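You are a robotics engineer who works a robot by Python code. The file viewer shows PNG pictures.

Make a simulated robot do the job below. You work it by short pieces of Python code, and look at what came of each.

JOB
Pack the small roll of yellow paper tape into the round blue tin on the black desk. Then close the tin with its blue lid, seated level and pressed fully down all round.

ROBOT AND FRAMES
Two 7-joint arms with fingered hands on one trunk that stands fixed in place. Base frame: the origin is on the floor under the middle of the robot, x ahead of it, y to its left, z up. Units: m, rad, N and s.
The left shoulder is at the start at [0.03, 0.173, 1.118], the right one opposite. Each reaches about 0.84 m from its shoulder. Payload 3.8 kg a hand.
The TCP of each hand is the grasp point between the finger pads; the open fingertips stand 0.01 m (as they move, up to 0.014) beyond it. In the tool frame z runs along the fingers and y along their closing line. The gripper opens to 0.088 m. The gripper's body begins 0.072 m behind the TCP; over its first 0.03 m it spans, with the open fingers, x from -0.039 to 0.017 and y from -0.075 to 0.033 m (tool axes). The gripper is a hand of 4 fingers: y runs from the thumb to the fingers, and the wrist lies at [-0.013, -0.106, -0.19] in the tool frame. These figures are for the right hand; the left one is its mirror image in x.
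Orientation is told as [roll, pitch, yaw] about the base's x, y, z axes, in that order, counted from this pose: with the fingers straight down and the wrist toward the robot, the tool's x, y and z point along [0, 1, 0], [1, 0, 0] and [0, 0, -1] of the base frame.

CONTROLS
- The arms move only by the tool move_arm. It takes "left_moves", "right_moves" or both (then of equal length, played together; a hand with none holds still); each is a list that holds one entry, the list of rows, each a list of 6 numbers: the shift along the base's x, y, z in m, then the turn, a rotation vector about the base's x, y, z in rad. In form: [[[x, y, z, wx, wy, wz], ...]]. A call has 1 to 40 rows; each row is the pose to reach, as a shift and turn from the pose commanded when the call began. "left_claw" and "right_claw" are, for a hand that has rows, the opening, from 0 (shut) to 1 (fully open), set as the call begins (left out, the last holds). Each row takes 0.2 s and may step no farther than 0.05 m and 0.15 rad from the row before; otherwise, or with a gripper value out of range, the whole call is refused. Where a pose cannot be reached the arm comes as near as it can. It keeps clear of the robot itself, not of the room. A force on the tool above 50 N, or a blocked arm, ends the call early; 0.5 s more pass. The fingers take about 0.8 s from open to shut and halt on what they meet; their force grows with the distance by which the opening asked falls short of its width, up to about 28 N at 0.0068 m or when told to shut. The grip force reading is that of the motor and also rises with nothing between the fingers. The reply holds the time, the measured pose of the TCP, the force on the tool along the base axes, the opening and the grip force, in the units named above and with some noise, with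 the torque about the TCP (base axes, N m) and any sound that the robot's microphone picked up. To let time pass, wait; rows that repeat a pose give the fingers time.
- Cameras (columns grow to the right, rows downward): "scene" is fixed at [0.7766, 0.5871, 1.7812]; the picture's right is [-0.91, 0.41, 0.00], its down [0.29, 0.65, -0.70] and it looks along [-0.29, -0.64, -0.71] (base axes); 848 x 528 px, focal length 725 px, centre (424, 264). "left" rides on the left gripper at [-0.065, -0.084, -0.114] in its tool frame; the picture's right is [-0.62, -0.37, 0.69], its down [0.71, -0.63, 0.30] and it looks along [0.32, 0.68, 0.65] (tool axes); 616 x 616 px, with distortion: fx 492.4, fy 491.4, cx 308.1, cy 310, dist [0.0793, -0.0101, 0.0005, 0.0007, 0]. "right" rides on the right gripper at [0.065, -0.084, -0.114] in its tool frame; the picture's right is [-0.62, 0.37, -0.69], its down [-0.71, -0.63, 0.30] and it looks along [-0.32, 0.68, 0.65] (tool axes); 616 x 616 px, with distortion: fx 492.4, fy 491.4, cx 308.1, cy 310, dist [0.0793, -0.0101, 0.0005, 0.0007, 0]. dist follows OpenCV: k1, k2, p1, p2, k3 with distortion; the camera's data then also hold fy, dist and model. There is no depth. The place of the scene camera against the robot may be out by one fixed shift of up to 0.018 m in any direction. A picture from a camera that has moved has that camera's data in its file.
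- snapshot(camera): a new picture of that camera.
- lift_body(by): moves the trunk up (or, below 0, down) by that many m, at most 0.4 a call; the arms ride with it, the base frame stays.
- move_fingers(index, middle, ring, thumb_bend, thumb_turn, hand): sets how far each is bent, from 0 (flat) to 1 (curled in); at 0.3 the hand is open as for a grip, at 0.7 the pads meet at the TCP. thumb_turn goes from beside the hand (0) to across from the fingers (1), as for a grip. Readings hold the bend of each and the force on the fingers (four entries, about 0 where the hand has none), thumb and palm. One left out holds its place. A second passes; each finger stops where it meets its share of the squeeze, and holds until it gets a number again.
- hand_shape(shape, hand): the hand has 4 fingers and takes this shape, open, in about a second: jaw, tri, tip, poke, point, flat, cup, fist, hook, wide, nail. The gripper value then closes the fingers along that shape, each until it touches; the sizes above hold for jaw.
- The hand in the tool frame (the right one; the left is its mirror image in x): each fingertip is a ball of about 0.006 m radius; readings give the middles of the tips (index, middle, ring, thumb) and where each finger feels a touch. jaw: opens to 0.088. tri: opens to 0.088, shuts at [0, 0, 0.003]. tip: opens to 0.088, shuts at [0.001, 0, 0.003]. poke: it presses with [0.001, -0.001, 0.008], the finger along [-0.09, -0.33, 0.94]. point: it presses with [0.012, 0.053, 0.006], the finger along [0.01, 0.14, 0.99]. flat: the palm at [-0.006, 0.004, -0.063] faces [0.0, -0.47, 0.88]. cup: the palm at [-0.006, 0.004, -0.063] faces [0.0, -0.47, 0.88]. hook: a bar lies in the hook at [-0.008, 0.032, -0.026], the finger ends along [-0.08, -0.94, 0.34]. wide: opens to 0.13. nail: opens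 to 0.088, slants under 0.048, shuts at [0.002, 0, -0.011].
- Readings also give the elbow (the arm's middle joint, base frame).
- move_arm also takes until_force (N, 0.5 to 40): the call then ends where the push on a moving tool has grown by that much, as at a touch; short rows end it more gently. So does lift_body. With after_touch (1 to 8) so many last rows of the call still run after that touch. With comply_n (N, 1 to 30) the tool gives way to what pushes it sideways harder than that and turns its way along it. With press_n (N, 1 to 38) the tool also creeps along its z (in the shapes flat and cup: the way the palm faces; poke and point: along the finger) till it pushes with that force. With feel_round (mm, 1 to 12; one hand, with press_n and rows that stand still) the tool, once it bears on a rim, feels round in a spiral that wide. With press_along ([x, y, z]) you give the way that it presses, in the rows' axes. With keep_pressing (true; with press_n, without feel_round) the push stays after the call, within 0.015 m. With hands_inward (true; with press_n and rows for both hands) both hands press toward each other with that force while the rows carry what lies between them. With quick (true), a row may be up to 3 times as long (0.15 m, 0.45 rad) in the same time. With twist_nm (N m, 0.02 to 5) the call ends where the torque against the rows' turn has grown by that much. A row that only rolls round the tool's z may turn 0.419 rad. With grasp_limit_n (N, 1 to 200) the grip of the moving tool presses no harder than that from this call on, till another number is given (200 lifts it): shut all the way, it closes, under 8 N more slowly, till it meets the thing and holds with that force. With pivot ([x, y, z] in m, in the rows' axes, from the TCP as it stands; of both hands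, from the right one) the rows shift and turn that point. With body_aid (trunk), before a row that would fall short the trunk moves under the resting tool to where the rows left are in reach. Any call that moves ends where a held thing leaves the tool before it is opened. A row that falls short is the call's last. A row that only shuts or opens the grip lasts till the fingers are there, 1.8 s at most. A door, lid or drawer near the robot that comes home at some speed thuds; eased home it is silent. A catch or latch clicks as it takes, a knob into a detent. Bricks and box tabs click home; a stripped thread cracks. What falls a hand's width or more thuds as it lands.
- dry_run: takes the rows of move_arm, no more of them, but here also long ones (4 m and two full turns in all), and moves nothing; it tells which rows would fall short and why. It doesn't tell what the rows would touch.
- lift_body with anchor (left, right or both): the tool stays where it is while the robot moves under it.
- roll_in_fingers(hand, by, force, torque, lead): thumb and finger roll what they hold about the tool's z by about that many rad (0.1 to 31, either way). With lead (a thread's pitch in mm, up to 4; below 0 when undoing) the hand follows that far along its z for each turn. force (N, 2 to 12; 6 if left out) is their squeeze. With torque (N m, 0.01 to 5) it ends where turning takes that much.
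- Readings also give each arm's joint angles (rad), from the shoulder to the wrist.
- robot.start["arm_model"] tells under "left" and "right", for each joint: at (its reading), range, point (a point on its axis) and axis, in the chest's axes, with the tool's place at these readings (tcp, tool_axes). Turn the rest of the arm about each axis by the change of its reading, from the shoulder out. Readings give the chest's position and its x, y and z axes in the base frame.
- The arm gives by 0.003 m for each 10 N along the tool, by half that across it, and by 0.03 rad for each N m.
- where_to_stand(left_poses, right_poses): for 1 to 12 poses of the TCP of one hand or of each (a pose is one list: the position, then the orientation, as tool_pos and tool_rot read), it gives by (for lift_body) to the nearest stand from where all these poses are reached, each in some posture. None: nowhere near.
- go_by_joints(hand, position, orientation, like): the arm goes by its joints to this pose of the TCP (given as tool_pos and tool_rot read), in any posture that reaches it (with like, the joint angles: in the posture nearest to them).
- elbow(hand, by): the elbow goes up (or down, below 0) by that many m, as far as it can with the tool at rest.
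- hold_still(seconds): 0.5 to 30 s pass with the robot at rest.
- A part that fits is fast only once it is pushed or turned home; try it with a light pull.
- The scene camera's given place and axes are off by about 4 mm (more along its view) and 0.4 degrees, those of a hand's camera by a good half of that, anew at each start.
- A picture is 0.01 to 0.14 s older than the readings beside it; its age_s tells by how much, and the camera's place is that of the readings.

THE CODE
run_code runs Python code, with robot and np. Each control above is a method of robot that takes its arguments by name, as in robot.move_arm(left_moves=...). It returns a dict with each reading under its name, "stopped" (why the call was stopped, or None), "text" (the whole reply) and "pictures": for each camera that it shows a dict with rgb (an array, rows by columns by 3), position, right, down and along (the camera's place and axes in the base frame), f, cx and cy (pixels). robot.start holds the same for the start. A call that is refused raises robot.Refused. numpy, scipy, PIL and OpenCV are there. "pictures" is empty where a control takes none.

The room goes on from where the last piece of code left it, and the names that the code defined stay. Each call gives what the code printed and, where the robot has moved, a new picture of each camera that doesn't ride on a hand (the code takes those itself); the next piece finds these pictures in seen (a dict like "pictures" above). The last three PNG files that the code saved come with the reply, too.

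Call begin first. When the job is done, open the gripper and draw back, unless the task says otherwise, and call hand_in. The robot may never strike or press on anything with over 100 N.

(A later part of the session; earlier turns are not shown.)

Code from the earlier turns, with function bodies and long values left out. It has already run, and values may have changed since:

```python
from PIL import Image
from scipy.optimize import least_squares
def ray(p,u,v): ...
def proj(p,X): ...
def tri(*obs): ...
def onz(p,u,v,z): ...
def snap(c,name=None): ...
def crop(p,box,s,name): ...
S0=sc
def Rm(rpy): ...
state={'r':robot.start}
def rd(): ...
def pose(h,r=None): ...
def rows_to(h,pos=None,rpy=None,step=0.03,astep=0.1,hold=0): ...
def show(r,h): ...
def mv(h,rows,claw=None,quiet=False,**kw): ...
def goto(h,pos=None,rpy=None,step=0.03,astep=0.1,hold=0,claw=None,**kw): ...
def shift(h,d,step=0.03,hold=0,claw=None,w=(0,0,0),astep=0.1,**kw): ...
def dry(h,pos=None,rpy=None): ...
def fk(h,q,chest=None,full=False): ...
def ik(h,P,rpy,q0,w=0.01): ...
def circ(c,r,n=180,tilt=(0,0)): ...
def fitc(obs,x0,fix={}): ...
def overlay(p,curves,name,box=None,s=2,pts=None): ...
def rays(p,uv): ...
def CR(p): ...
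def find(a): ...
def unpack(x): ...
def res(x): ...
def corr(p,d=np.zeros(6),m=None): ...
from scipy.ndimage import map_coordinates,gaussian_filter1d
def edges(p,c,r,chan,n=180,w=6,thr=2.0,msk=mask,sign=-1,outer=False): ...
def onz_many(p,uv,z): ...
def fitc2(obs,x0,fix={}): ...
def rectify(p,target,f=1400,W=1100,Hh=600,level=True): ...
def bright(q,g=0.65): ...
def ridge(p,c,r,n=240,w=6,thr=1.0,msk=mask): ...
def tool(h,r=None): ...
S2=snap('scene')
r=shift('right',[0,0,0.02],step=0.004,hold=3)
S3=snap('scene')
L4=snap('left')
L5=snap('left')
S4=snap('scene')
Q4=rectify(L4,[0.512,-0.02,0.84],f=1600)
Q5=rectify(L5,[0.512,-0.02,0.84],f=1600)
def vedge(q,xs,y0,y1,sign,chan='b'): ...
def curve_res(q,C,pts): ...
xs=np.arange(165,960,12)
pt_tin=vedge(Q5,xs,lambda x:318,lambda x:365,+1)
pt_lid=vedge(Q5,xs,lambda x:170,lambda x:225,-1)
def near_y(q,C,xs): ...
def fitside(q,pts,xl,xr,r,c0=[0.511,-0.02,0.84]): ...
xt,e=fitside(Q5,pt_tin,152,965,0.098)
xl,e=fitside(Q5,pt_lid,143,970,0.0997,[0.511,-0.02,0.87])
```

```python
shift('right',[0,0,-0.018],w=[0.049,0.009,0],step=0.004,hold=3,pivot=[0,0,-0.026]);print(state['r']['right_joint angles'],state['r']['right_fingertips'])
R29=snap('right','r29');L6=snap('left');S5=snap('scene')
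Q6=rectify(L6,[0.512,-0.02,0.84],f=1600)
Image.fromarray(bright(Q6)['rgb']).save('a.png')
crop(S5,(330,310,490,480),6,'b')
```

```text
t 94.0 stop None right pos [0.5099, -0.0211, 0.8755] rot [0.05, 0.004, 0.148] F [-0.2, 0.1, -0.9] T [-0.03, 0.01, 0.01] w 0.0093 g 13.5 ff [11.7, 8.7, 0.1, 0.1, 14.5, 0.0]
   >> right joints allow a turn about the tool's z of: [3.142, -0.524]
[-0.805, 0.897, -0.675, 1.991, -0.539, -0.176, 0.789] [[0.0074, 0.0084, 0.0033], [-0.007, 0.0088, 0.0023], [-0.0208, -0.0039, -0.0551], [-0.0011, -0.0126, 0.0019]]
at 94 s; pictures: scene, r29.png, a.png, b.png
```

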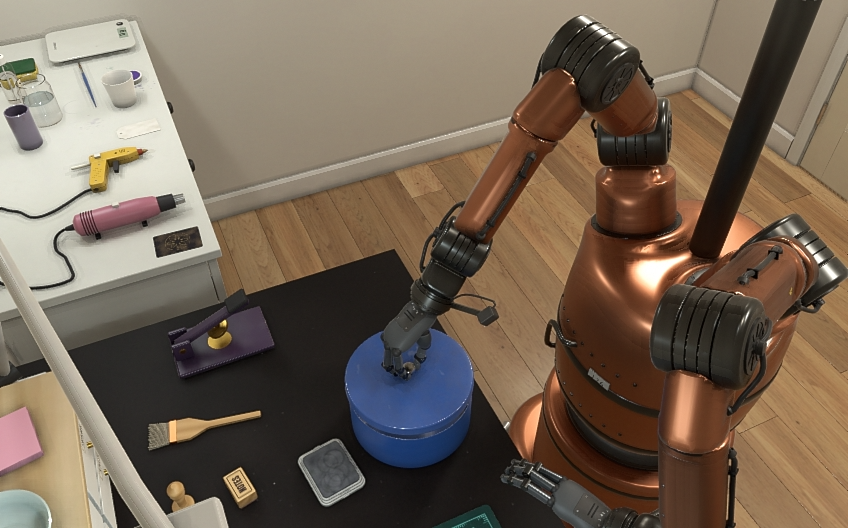

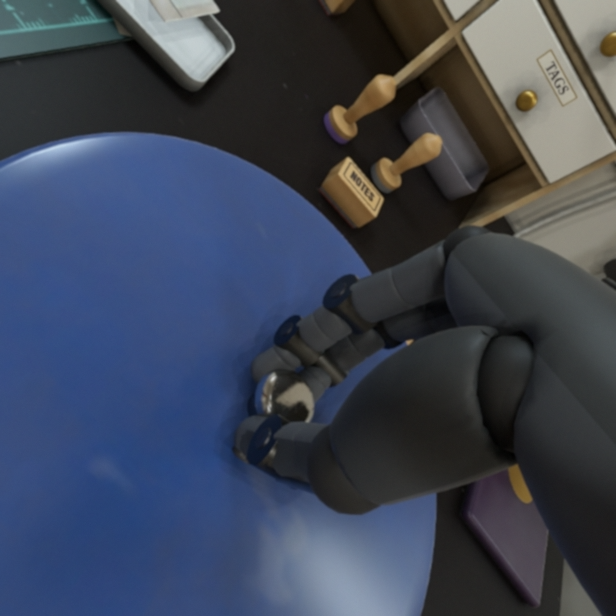

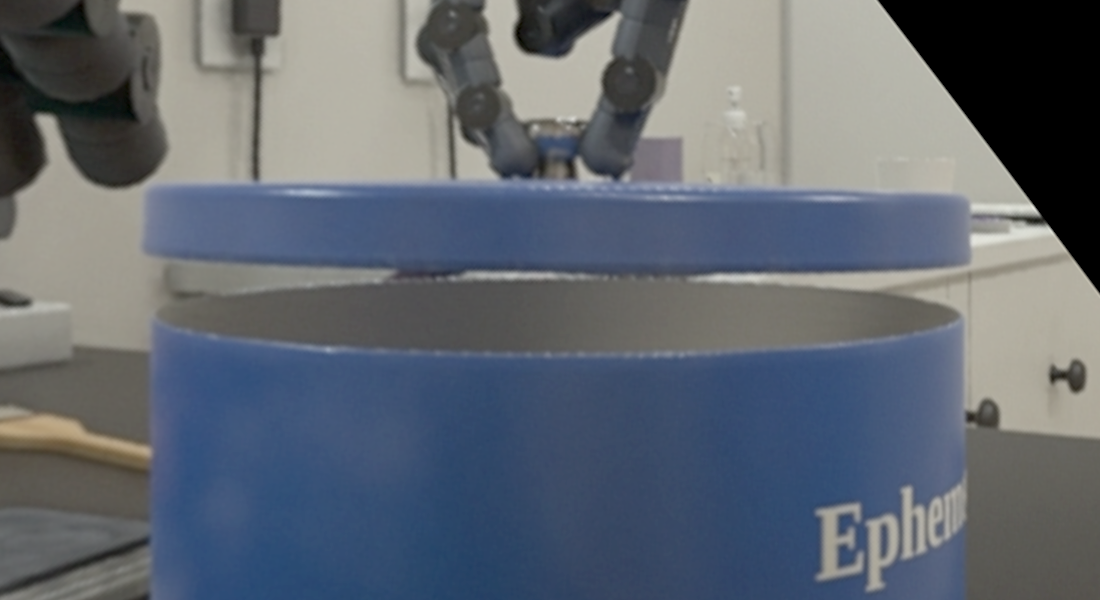

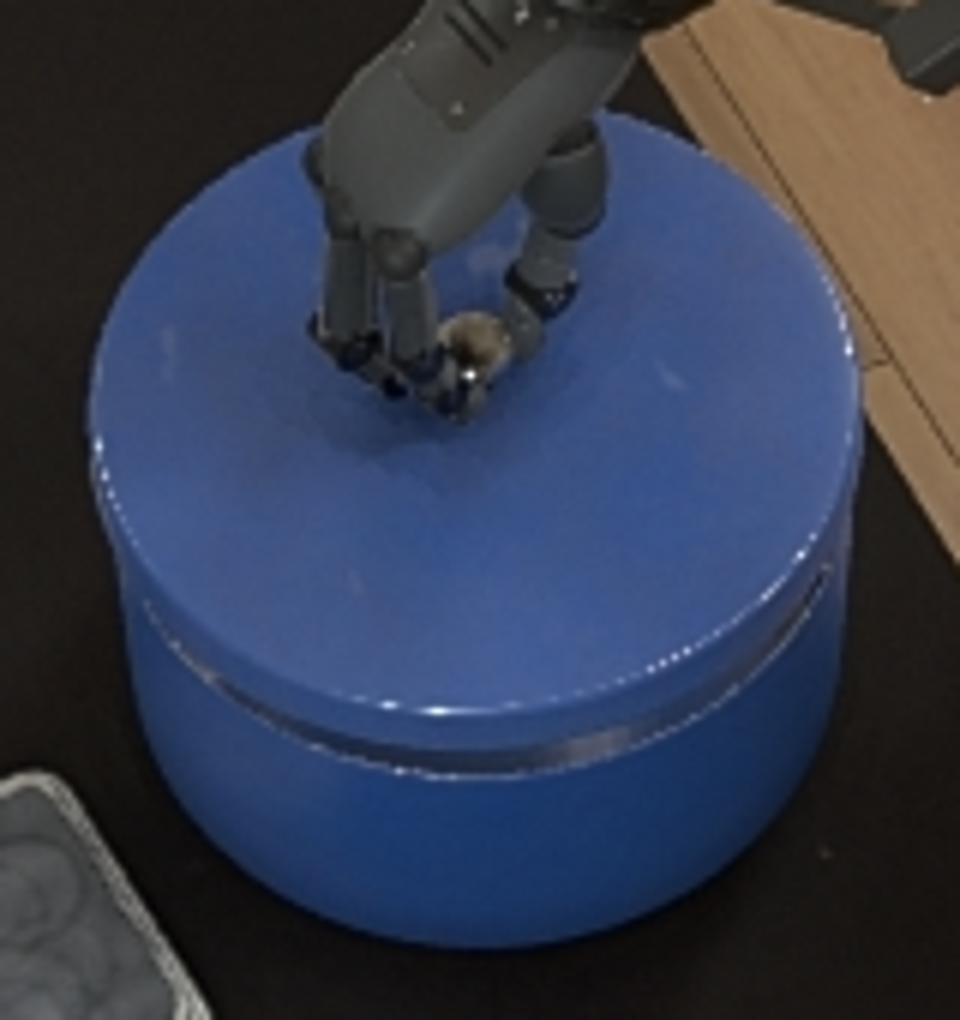

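```python
def hedge(q,ys,x0,x1,sign):
    im=q['rgb'].astype(float);g=im[...,2]-0.5*(im[...,0]+im[...,1])
    d=sign*gaussian_filter1d(g[ys[0]:ys[1]].mean(0),2.5,order=1)
    k=x0+np.argmax(d[x0:x1]);return k+(d[k-1]-d[k+1])/(2*(d[k-1]-2*d[k]+d[k+1]))
def side(Q,y0,y1):
    pt_tin=vedge(Q,xs,lambda x:318,lambda x:365,+1)
    tl,tr_=hedge(Q,(335,345),130,175,1),hedge(Q,(335,345),945,990,-1)
    xt,e=fitside(Q,pt_tin,tl,tr_,0.098);print('tin',xt,e,tl,tr_)
    pt=vedge(Q,xs,lambda x:y0,lambda x:y1,-1)
    a=int(pt[0,1]);b=int(pt[-1,1])
    ll,lr=hedge(Q,(a-16,a-8),120,175,1),hedge(Q,(b-16,b-8),945,995,-1)
    xl,e=fitside(Q,pt,ll,lr,0.0997,[0.511,-0.02,0.85]);print('lid',xl,e,ll,lr,'lat mm',((ll+lr)-(tl+tr_))/2*0.243)
    return xt,xl
xt,xl=side(Q6,240,290)
# scene: rectified view, level virtual camera
SQ1=rectify(S2,[0.528,-0.026,0.84],f=4000,W=900,Hh=900,level=False);SQ5=rectify(S5,[0.528,-0.026,0.84],f=4000,W=900,Hh=900,level=False)
print(SQ5['right'])
Image.fromarray(np.hstack([bright(SQ1)['rgb'],bright(SQ5)['rgb']])).save('a.png')
def widest(q,ys):
    out=[]
    for y in ys:
        out.append((y,hedge(q,(y-3,y+4),80,170,1),hedge(q,(y-3,y+4),740,830,-1)))
    o=np.array(out);return np.c_[o,(o[:,1]+o[:,2])/2,o[:,2]-o[:,1]]
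print(widest(SQ5,range(360,640,20)))
print(widest(SQ1,range(440,640,20)))
```

```text
tin [ 0.5103 -0.0205  0.839   0.0019 -0.0024] 0.3342104667022901 151.17630774437302 963.6950005399589
lid [ 0.51   -0.0195  0.8516 -0.004   0.0298] 0.6354443937472106 141.1214423745365 970.8357360803832 lat mm -0.35406677427357064
[-0.9267  0.3758  0.    ]
[[360.     107.6996 801.0673 454.3834 693.3677]
 [380.     103.6591 804.2609 453.96   700.6018]
 [400.     103.4386 805.4326 454.4356 701.994 ]
 [420.     103.6064 805.7757 454.6911 702.1694]
 [440.     106.229  806.6832 456.4561 700.4541]
 [460.     108.2274 801.351  454.7892 693.1236]
 [480.     111.6605 795.8294 453.7449 684.1689]
 [500.     116.6528 792.2047 454.4287 675.5519]
 [520.     121.6568 792.5011 457.079  670.8443]
 [540.     127.4727 789.1618 458.3173 661.689 ]
 [560.     129.0444 786.8885 457.9664 657.844 ]
 [580.     131.2075 784.405  457.8062 653.1975]
 [600.     134.1703 782.128  458.1492 647.9577]
 [620.     135.6878 779.2093 457.4485 643.5215]]
[[440.     113.7587 814.3821 464.0704 700.6233]
 [460.     111.0261 826.5902 468.8081 715.5641]
 [480.     111.9478 972.2051 542.0764 860.2572]
 [500.     113.8082 798.8209 456.3146 685.0126]
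 [520.     120.098  796.4024 458.2502 676.3044]
 [540.     123.7182 792.1765 457.9474 668.4583]
 [560.     128.818  786.838  457.828  658.0199]
 [580.     131.186  784.5533 457.8696 653.3673]
 [600.     134.0767 781.9935 458.0351 647.9168]
 [620.     136.3788 779.845  458.1119 643.4661]]
at 94 s; pictures: a.png
```

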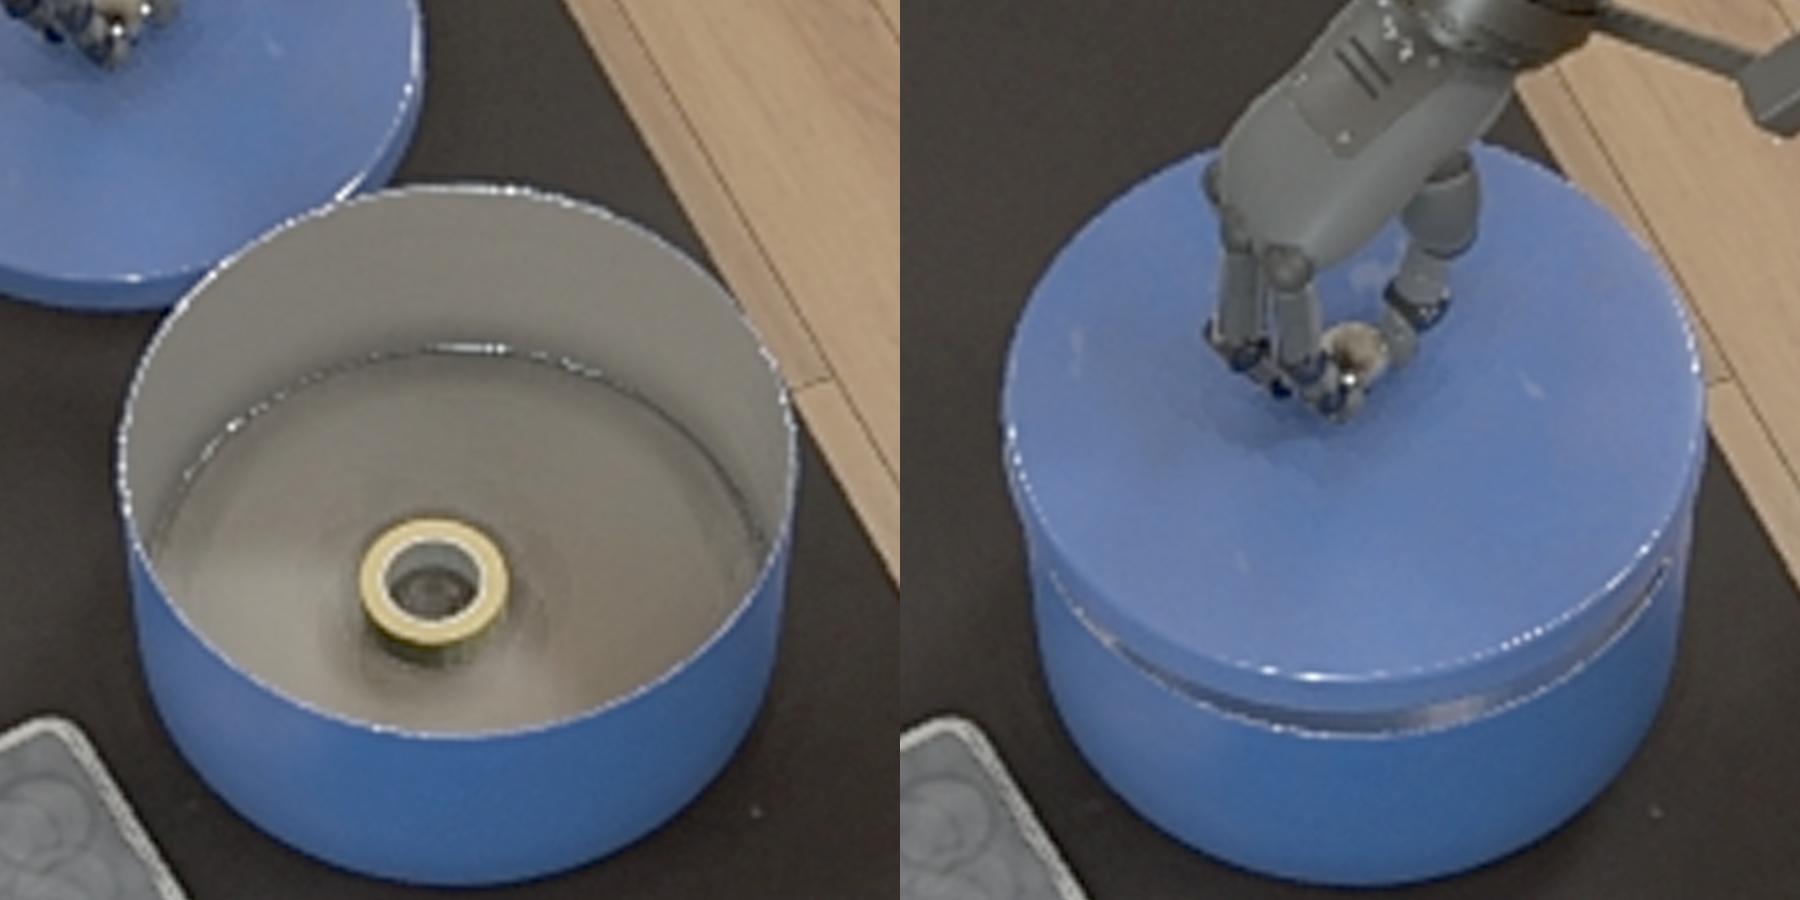

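```python
shift('right',[-0.0006,0.0005,-0.006],w=[-0.023,-0.004,0],step=0.002,hold=3,pivot=[0,0,-0.026]);print(state['r']['right_fingertips'])
R30=snap('right');L7=snap('left');S6=snap('scene')
Q7=rectify(L7,[0.512,-0.02,0.84],f=1600)
Image.fromarray(bright(Q7)['rgb']).save('a.png')
xt,xl=side(Q7,270,322)
SQ6=rectify(S6,[0.528,-0.026,0.84],f=4000,W=900,Hh=900,level=False)
print(widest(SQ6,range(380,620,20)))
```

```text
t 95.5 stop None right pos [0.5113, -0.0185, 0.8707] rot [0.021, 0.002, 0.15] F [0.2, 0.4, -1.3] T [-0.01, 0.0, 0.02] w 0.0093 g 14.0 ff [16.2, 5.5, 0.0, 0.0, 14.2, 0.1]
   >> right joints allow a turn about the tool's z of: [3.142, -0.524]
[[0.0074, 0.0084, 0.0033], [-0.0083, 0.0096, 0.0033], [-0.0208, -0.0039, -0.0551], [0.0, -0.0131, 0.0028]]
tin [ 0.5101 -0.0201  0.8391  0.0029 -0.0039] 0.3734104381092048 150.69442028363386 963.7598358377857
lid [ 0.5094 -0.0187  0.846  -0.0056  0.0008] 0.3525434329588987 140.5150600486608 972.233665818192 lat mm -0.20722192592987085
[[380.     111.5094 803.7973 457.6534 692.2879]
 [400.     108.3452 806.0923 457.2187 697.7472]
 [420.     107.5505 807.554  457.5523 700.0034]
 [440.     107.9087 809.3825 458.6456 701.4738]
 [460.     110.8218 805.8534 458.3376 695.0316]
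 [480.     114.2192 800.5867 457.403  686.3675]
 [500.     116.2265 794.882  455.5542 678.6554]
 [520.     122.4527 789.7757 456.1142 667.323 ]
 [540.     127.4089 788.4048 457.9068 660.9959]
 [560.     128.7357 785.9713 457.3535 657.2356]
 [580.     130.9576 785.5823 458.27   654.6246]
 [600.     133.8968 781.8596 457.8782 647.9629]]
at 96 s; pictures: scene, a.png
```

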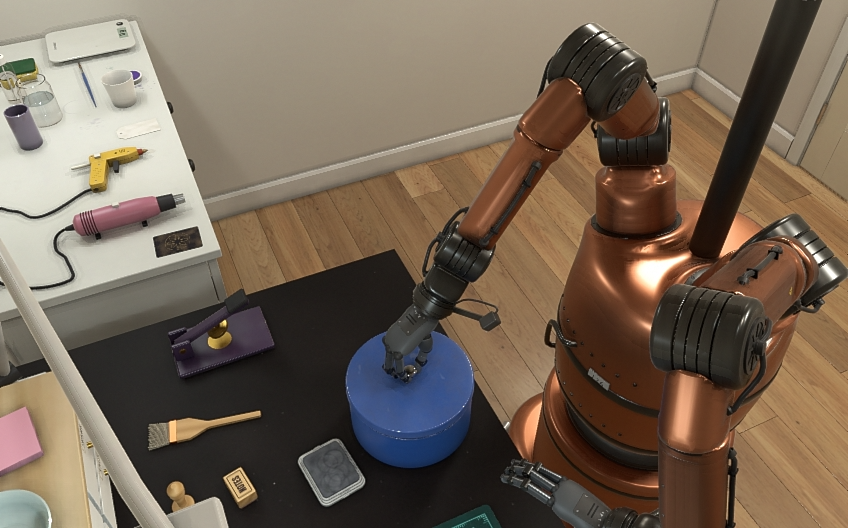

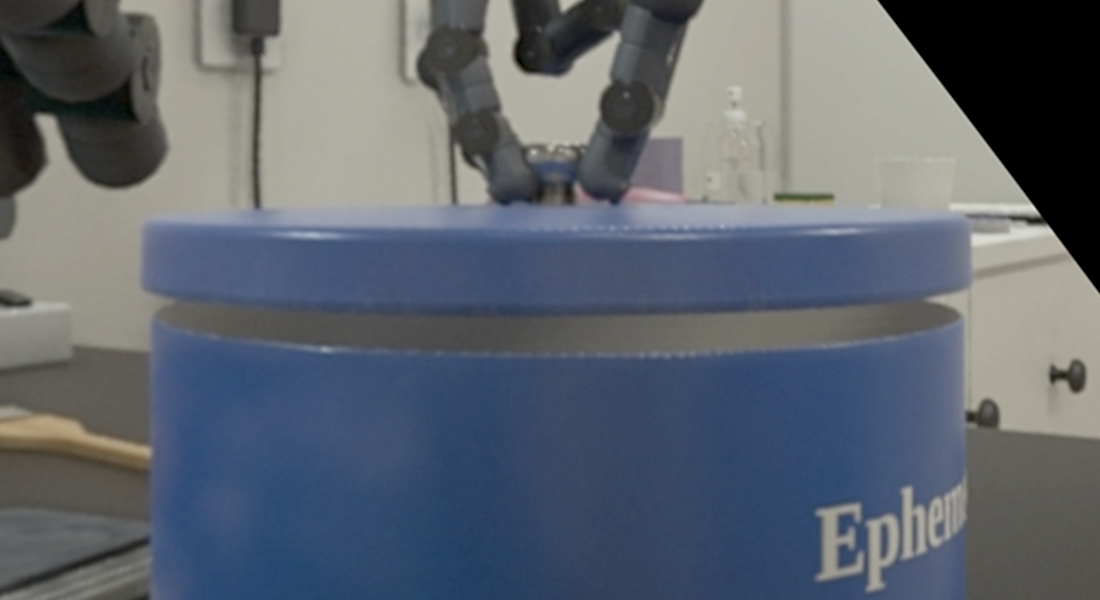

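```python
r=shift('right',[0,0,-0.022],step=0.001,until_force=5);print(r['right_fingertips'])
rd();show(state['r'],'right');print(state['r']['right_mean force'])
L8=snap('left');S7=snap('scene')
Q8=rectify(L8,[0.512,-0.02,0.84],f=1600)
Image.fromarray(bright(Q8)['rgb']).save('a.png')
crop(S7,(330,310,490,480),6,'b')
```

```text
t 100.1 stop None right pos [0.5093, -0.0185, 0.8485] rot [0.023, 0.0, 0.15] F [-0.5, -0.1, 0.4] T [0.06, 0.01, 0.01] w 0.0088 g 13.9 ff [15.5, 5.7, 0.0, 0.0, 16.1, 0.0]
   >> right joints allow a turn about the tool's z of: [3.142, -0.524]
   >> heard: snap
[[0.0074, 0.0084, 0.0033], [-0.0083, 0.0096, 0.0033], [-0.0208, -0.0039, -0.0551], [0.0, -0.0131, 0.0028]]
t 100.6 stop None right pos [0.5093, -0.0185, 0.8485] rot [0.023, 0.002, 0.15] F [-0.5, 1.4, 0.5] T [0.03, 0.03, 0.0] w 0.0088 g 13.8 ff [15.7, 5.6, 0.0, 0.0, 16.0, 0.1]
[-0.24, 0.46, 0.96]
at 101 s; pictures: scene, a.png, b.png
```

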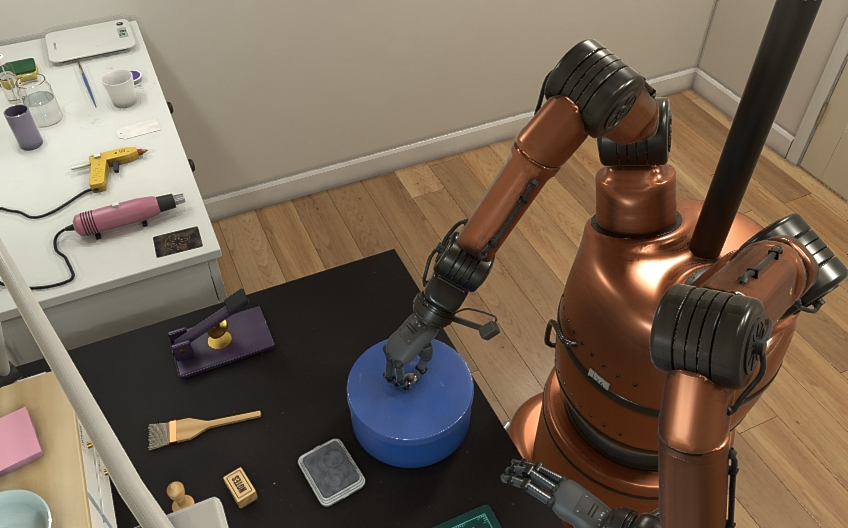

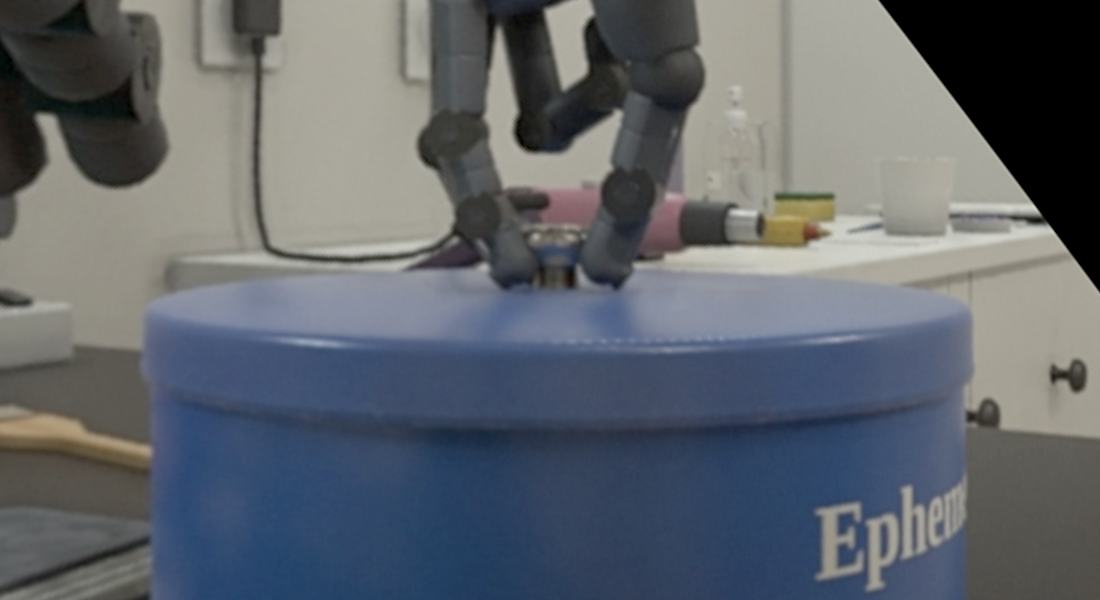

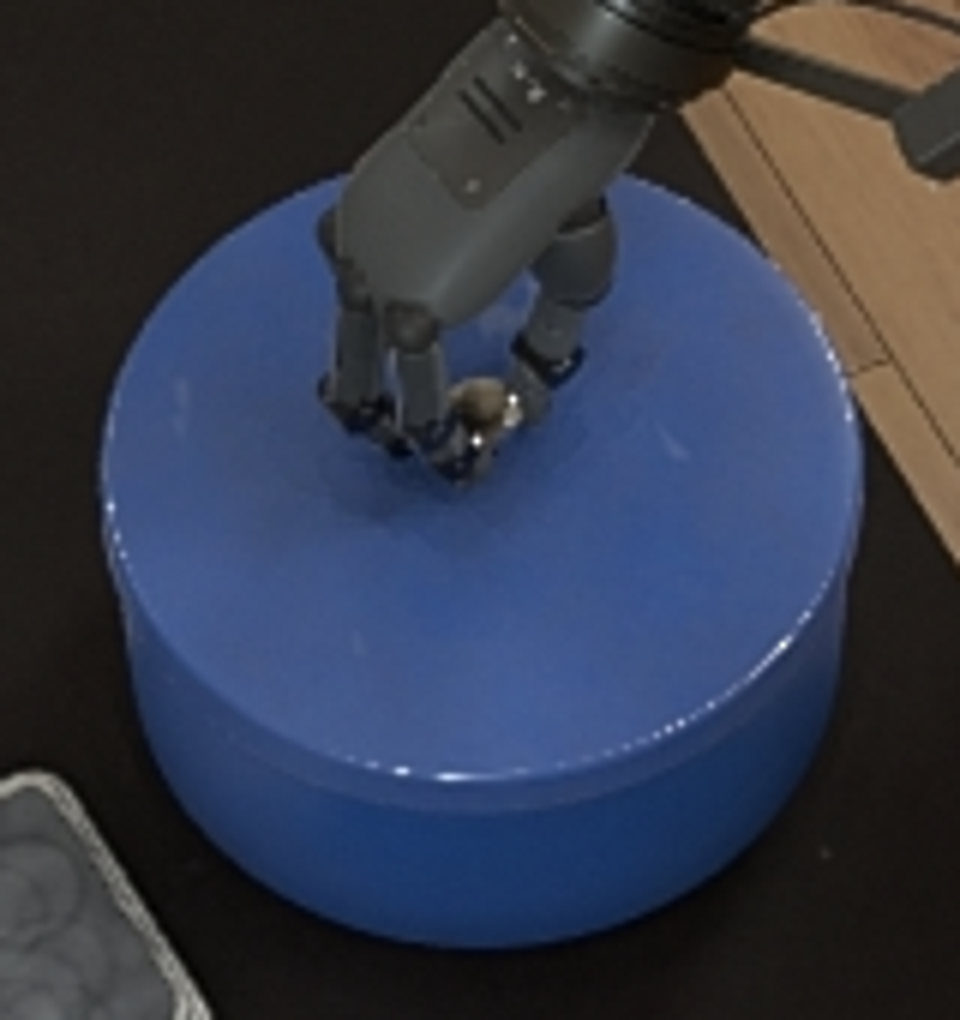

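```python
r=mv('right',[[0]*6]*12,press_n=20,press_along=[0,0,-1]);print(r['right_fingertips'],r.get('right_mean force'))
L9=snap('left')
Q9=rectify(L9,[0.512,-0.02,0.84],f=1600)
Image.fromarray(np.vstack([bright(Q8)['rgb'],bright(Q9)['rgb']])).save('a.png')
```

```text
t 103.2 stop None right pos [0.5096, -0.0183, 0.8483] rot [0.026, -0.004, 0.15] F [-2.7, -2.0, 19.0] T [-0.01, 0.27, -0.02] w 0.0087 g 13.5 ff [17.6, 5.7, 0.1, 0.0, 31.0, 0.0]
   >> right joints allow a turn about the tool's z of: [3.142, -0.524]
[[0.0074, 0.0084, 0.0033], [-0.0083, 0.0096, 0.0033], [-0.0208, -0.0039, -0.0551], [-0.0018, -0.0119, 0.0022]] [-3.19, -1.47, 17.55]
at 103 s; pictures: scene, a.png
```

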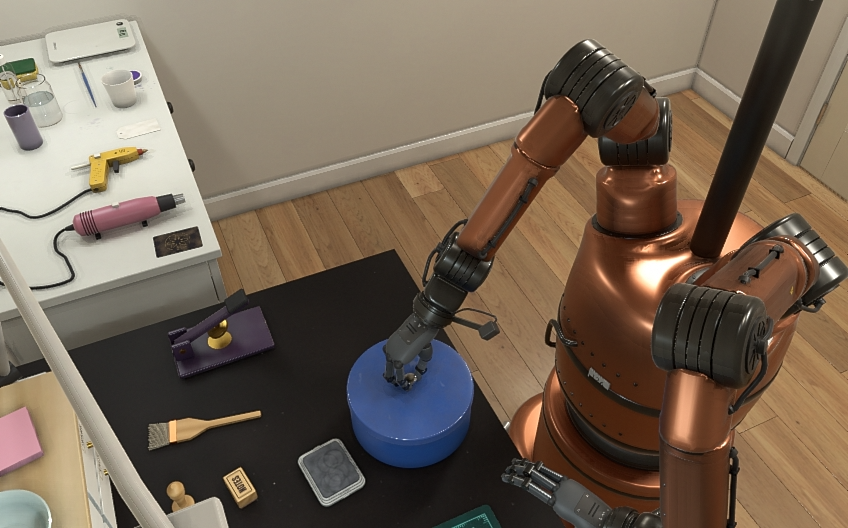

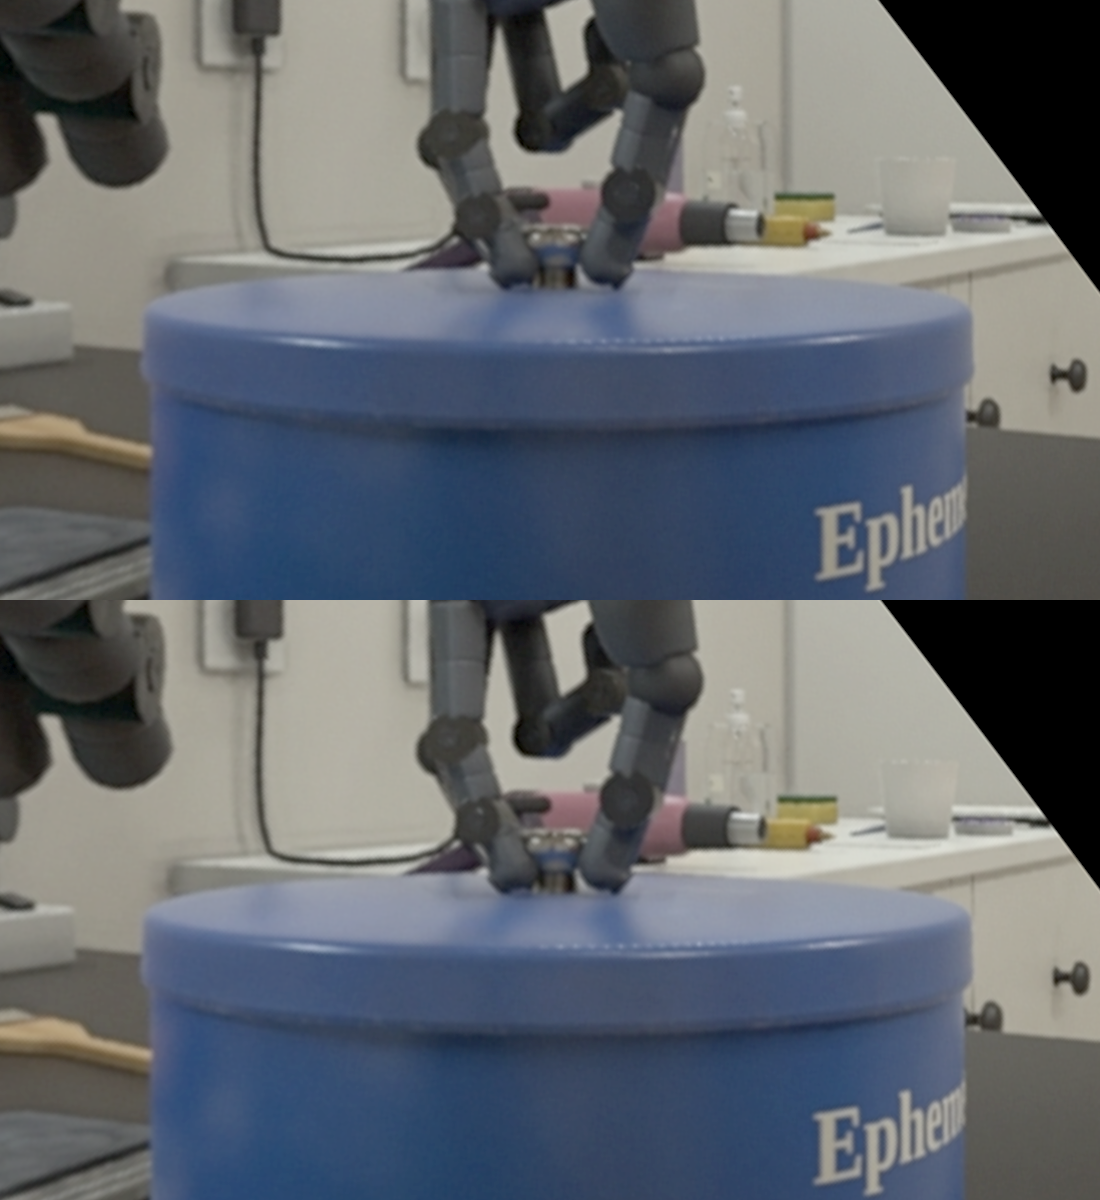

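```python
rd();show(state['r'],'right')
```

```text
t 103.7 stop None right pos [0.5096, -0.0183, 0.8483] rot [0.026, -0.004, 0.15] F [-3.1, -1.6, 18.6] T [0.01, 0.26, 0.02] w 0.0087 g 14.0 ff [17.6, 5.7, 0.1, 0.0, 31.0, 0.0]
at 104 s; pictures: scene
```

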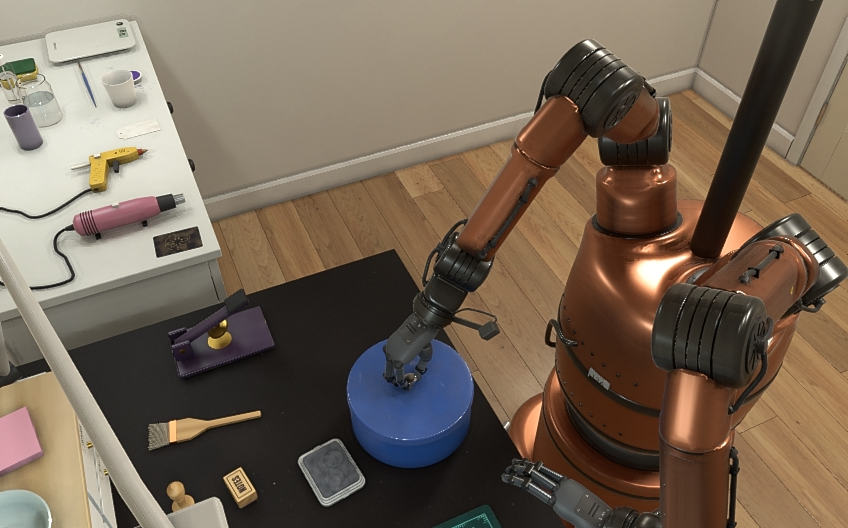

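```python
for k in range(6):
    F=state['r'].get('right_mean force',state['r']['right_force'])[2]
    if F<2: break
    r=shift('right',[0,0,min(0.003,max(0.0008,F*0.0003*0.9))],step=0.002,hold=3,quiet=True);print(r['right_tool_pos'],r['right_mean force'])
r=mv('right',[[0]*6]*4,claw=0.5);print(r['right_fingertips'])
shift('right',[0,0,0.05],step=0.008,hold=1)
L10=snap('left');Q10=rectify(L10,[0.512,-0.02,0.84],f=1600)
Image.fromarray(bright(Q10)['rgb']).save('a.png')
```

```text
[0.5097, -0.0182, 0.8483] [-3.2, -1.41, 13.84]
[0.5097, -0.0183, 0.8484] [-1.72, -0.28, 7.36]
[0.5097, -0.0183, 0.8484] [-1.37, -0.17, 2.86]
[0.5096, -0.0183, 0.8484] [-0.53, 0.23, 1.26]
t 109.8 stop None right pos [0.5098, -0.0181, 0.8483] rot [0.024, -0.001, 0.151] F [-1.5, 0.8, 1.4] T [0.02, -0.05, -0.03] w 0.0418 g 0.0 ff [0.1, 1.3, 0.1, 0.0, 0.0, 0.0]
   >> right joints allow a turn about the tool's z of: [3.142, -0.524]
[[0.0066, 0.0276, 0.003], [-0.0068, 0.0268, 0.0026], [-0.0207, -0.0057, -0.0458], [0.0008, -0.0279, 0.0016]]
t 111.6 stop None right pos [0.5097, -0.0205, 0.8985] rot [0.024, -0.001, 0.151] F [-0.4, 0.9, -0.2] T [-0.02, 0.02, 0.0] w 0.0437 g 0.0 ff [0.1, 0.0, 0.0, 0.0, 0.1, 0.0]
   >> right joints allow a turn about the tool's z of: [3.142, -0.349]
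at 112 s; pictures: scene, a.png
```

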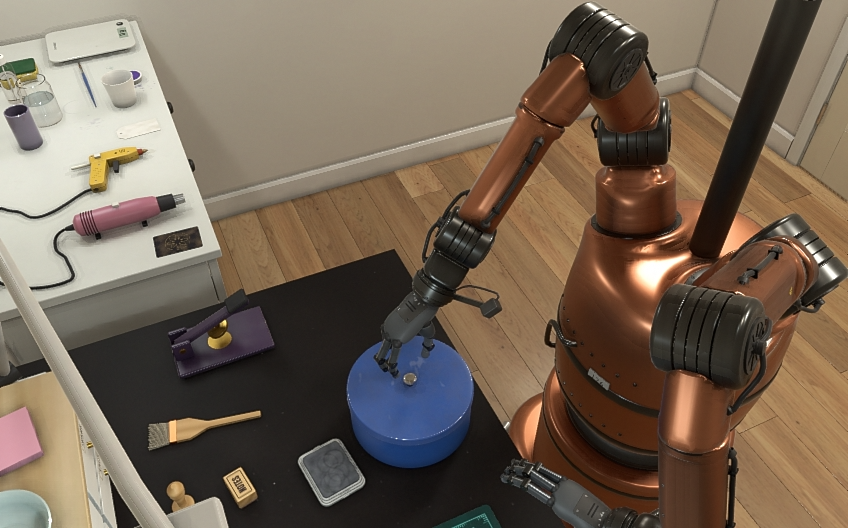

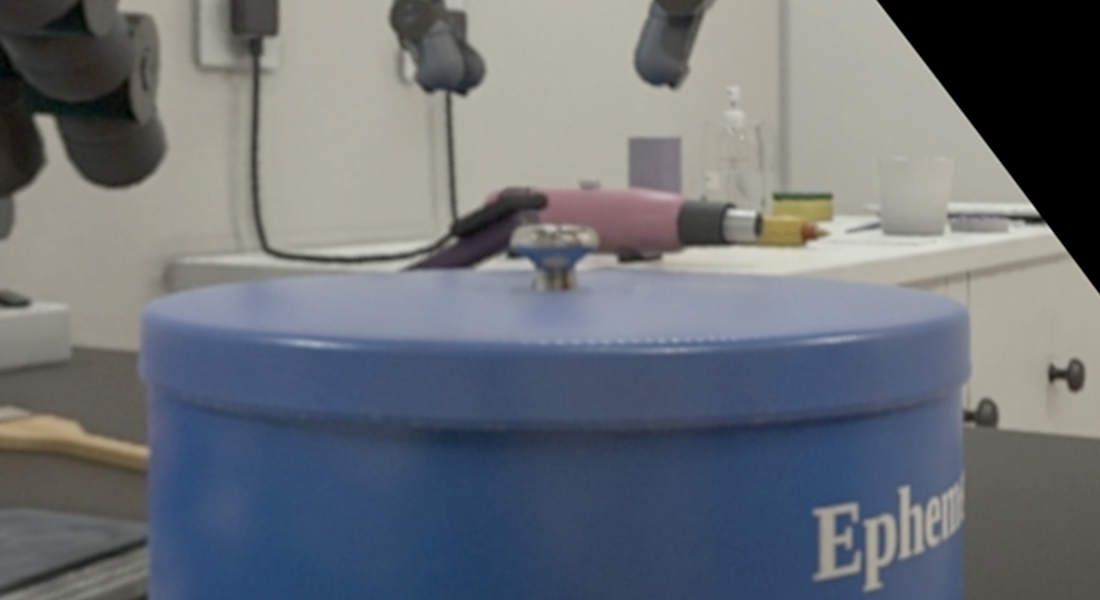

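```python
r=robot.hand_shape(shape='poke',hand='right');state['r']=r;print(r['right_fingertips'])
c=np.array([0.511,-0.0195]);hs=[]
for a in np.radians([0,60,120,180,240,300]):
    xy=c+0.078*np.array([np.cos(a),np.sin(a)])
    r=goto('right',[xy[0],xy[1],0.88],[0,0,0.15],step=0.02,hold=1,quiet=True)
    if r['stopped'] or np.linalg.norm(np.array(r['right_tool_pos'])[:2]-xy)>0.005: show(r,'right');break
    shift('right',[0,0,-0.022],step=0.008,quiet=True)
    r=shift('right',[0,0,-0.02],step=0.002,until_force=11,quiet=True)
    r=rd();P,T=tool('right');tip=P+T@np.array(r['right_fingertips'][0])
    print(round(np.degrees(a)),r['right_tool_pos'],'tip',tip,r['right_mean force'],[l for l in r['text'].split('\n') if 'heard' in l])
    shift('right',[0,0,0.035],step=0.008,quiet=True)
L11=snap('left');Q11=rectify(L11,[0.512,-0.02,0.84],f=1600)
Image.fromarray(np.vstack([bright(Q10)['rgb'],bright(Q11)['rgb']])).save('a.png')
```

```text
[[0.0021, 0.0024, 0.0029], [-0.0075, -0.0029, -0.0355], [-0.0212, -0.0059, -0.0413], [0.0117, 0.002, -0.0299]]
0 [0.5903, -0.0166, 0.8465] tip [ 0.5924 -0.014   0.8435] [0.51, -0.31, 3.36] []
60 [0.5497, 0.0466, 0.8452] tip [0.5497 0.0475 0.8431] [-0.35, 1.36, 3.02] []
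120 [0.4712, 0.0496, 0.8457] tip [0.4721 0.052  0.8421] [0.4, -0.64, 2.61] []
180 [0.4335, -0.0205, 0.8456] tip [ 0.4312 -0.0188  0.8434] [0.41, 0.23, 1.08] []
240 [0.4733, -0.0869, 0.8459] tip [ 0.4731 -0.0844  0.8433] [0.56, -0.27, 2.4] []
300 [0.5507, -0.0874, 0.8464] tip [ 0.5513 -0.0849  0.8436] [-0.05, -0.36, 3.7] []
at 155 s; pictures: scene, a.png
```

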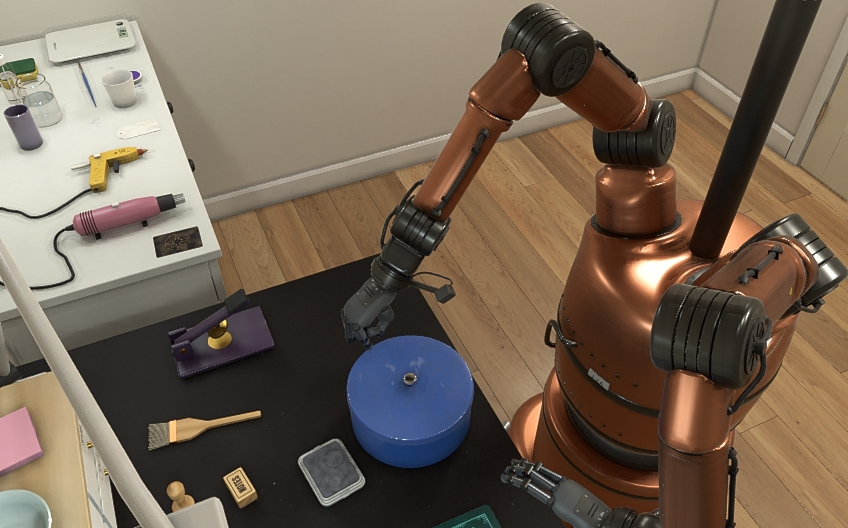

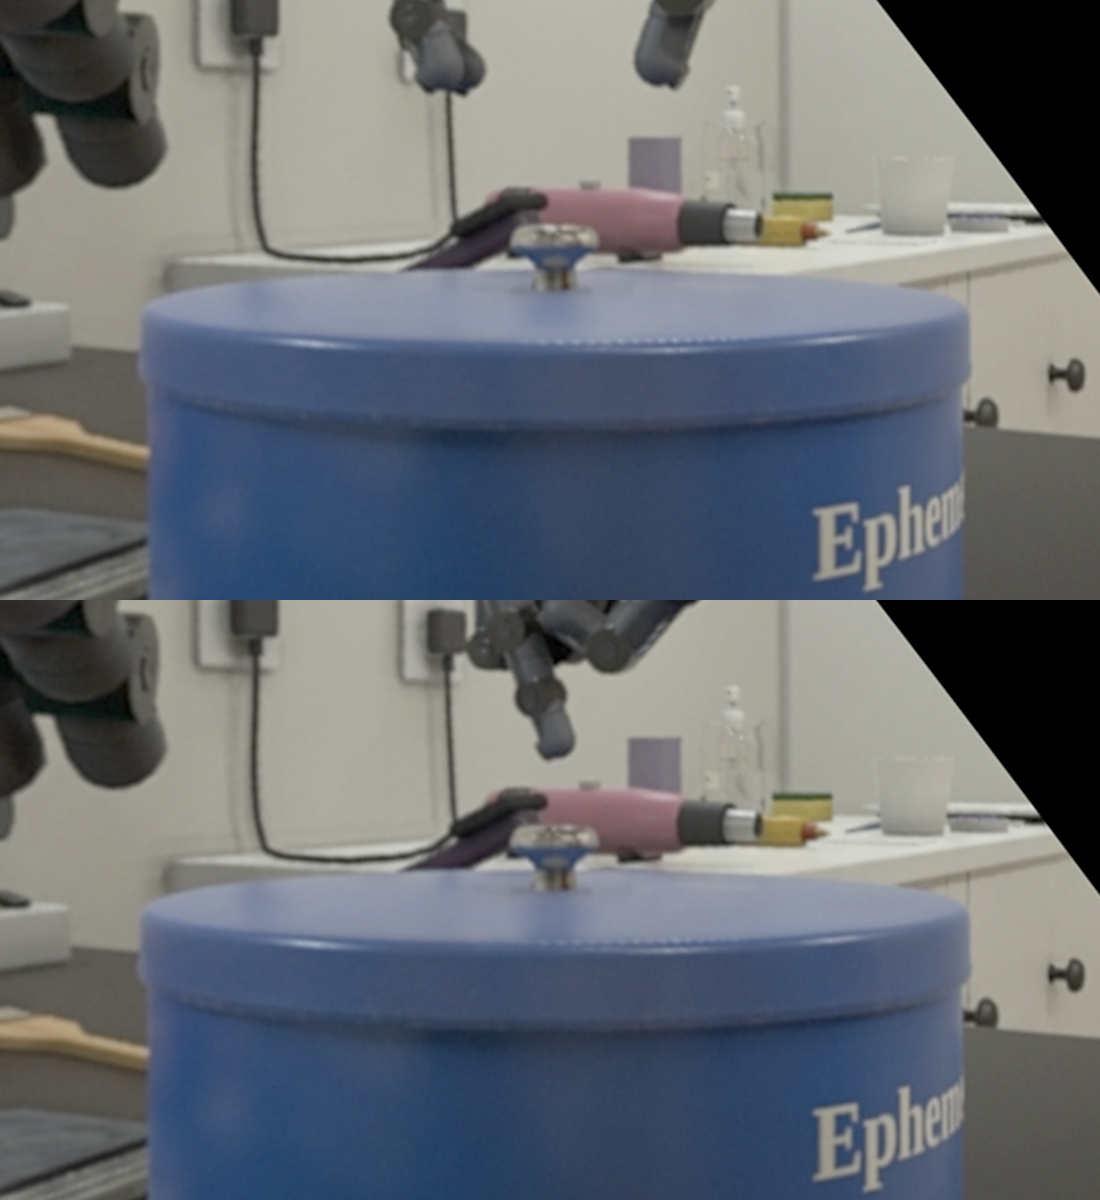

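```python
goto('right',[0.48,-0.22,1.02],[0,0,0.1],step=0.025)
r=robot.hand_shape(shape='jaw',hand='right');state['r']=r
r=robot.hand_shape(shape='jaw',hand='left');state['r']=r
goto('left',[0.41,0.25,1.0],[0,-0.5,-1.0],step=0.025,claw=1.0)
goto('left',[0.42,0.26,1.06],[0,0,0],step=0.025,astep=0.08)
goto('right',[0.42,-0.24,1.07],[0,0,0.1],step=0.025,hold=2,claw=1.0)
rd()
SF=snap('scene');RF=snap('right','rf')
Image.fromarray(np.vstack([S0['rgb'][230:528,0:600],SF['rgb'][230:528,0:600]])).resize((1200,1192),Image.BICUBIC).save('a.png')
```

```text
t 157.1 stop None right pos [0.4788, -0.2205, 1.0202] rot [0.003, 0.005, 0.098] F [0.3, 0.0, -0.4] T [0.01, 0.02, 0.02] w 0.0002 g 0.1 ff [0.0, 0.0, 0.1, 0.0, 0.1, 0.1]
   >> right joints allow a turn about the tool's z of: [0.0, 0.0]
t 160.7 stop None left pos [0.4078, 0.2488, 0.9989] rot [0.0, -0.495, -0.998] F [0.4, -0.2, 0.2] T [-0.01, -0.02, 0.02] w 0.0821 g 0.1 ff [0.1, 0.1, 0.0, 0.1, 0.0, 0.0]
   >> left joints allow a turn about the tool's z of: [2.793, -1.222]
t 163.9 stop None left pos [0.4218, 0.2605, 1.0613] rot [0.001, -0.007, -0.002] F [-0.1, -0.2, -0.3] T [0.02, 0.0, 0.02] w 0.0821 g 0.1 ff [0.0, 0.1, 0.0, 0.1, 0.0, 0.0]
   >> left joints allow a turn about the tool's z of: [0.0, 0.0]
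t 165.5 stop None right pos [0.4191, -0.2386, 1.0681] rot [0.001, -0.003, 0.099] F [0.0, -1.0, 0.3] T [-0.03, 0.0, 0.01] w 0.0811 g 0.1 ff [0.1, 0.1, 0.0, 0.1, 0.1, 0.0]
   >> right joints allow a turn about the tool's z of: [0.0, 0.0]
at 166 s; pictures: scene, rf.png, a.png
```

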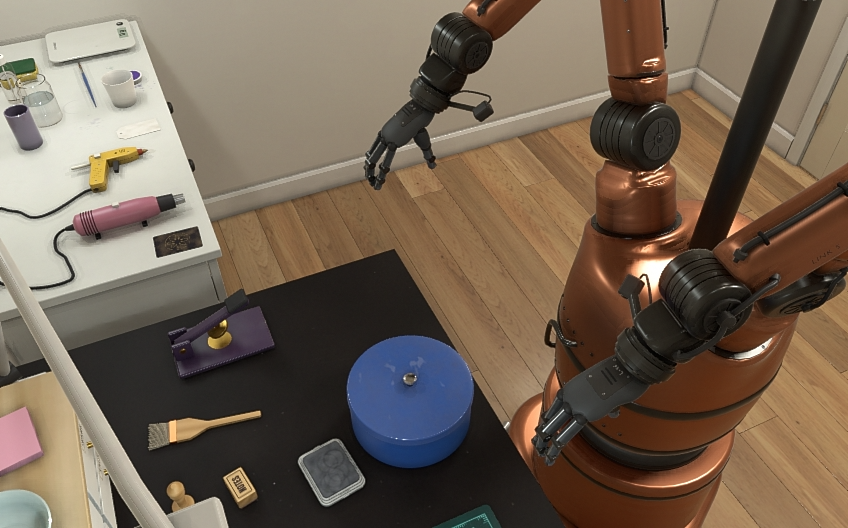

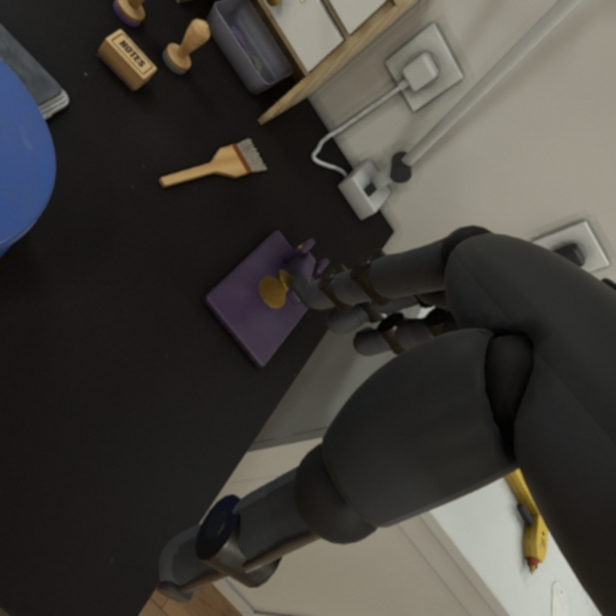

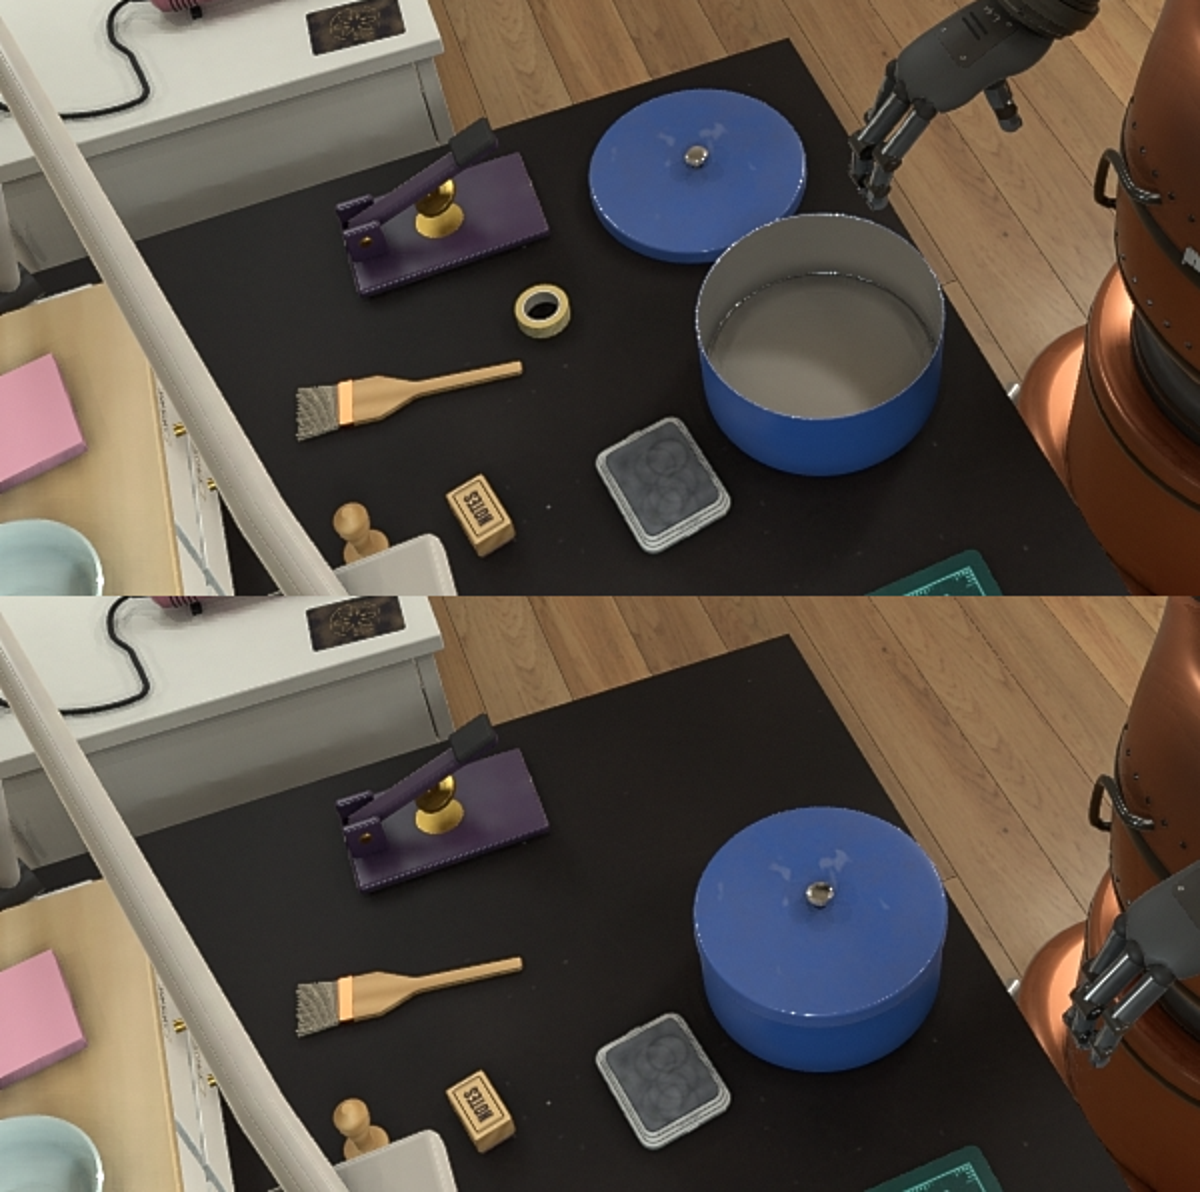

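Request:
hand_in()

```text
Handed in.
```

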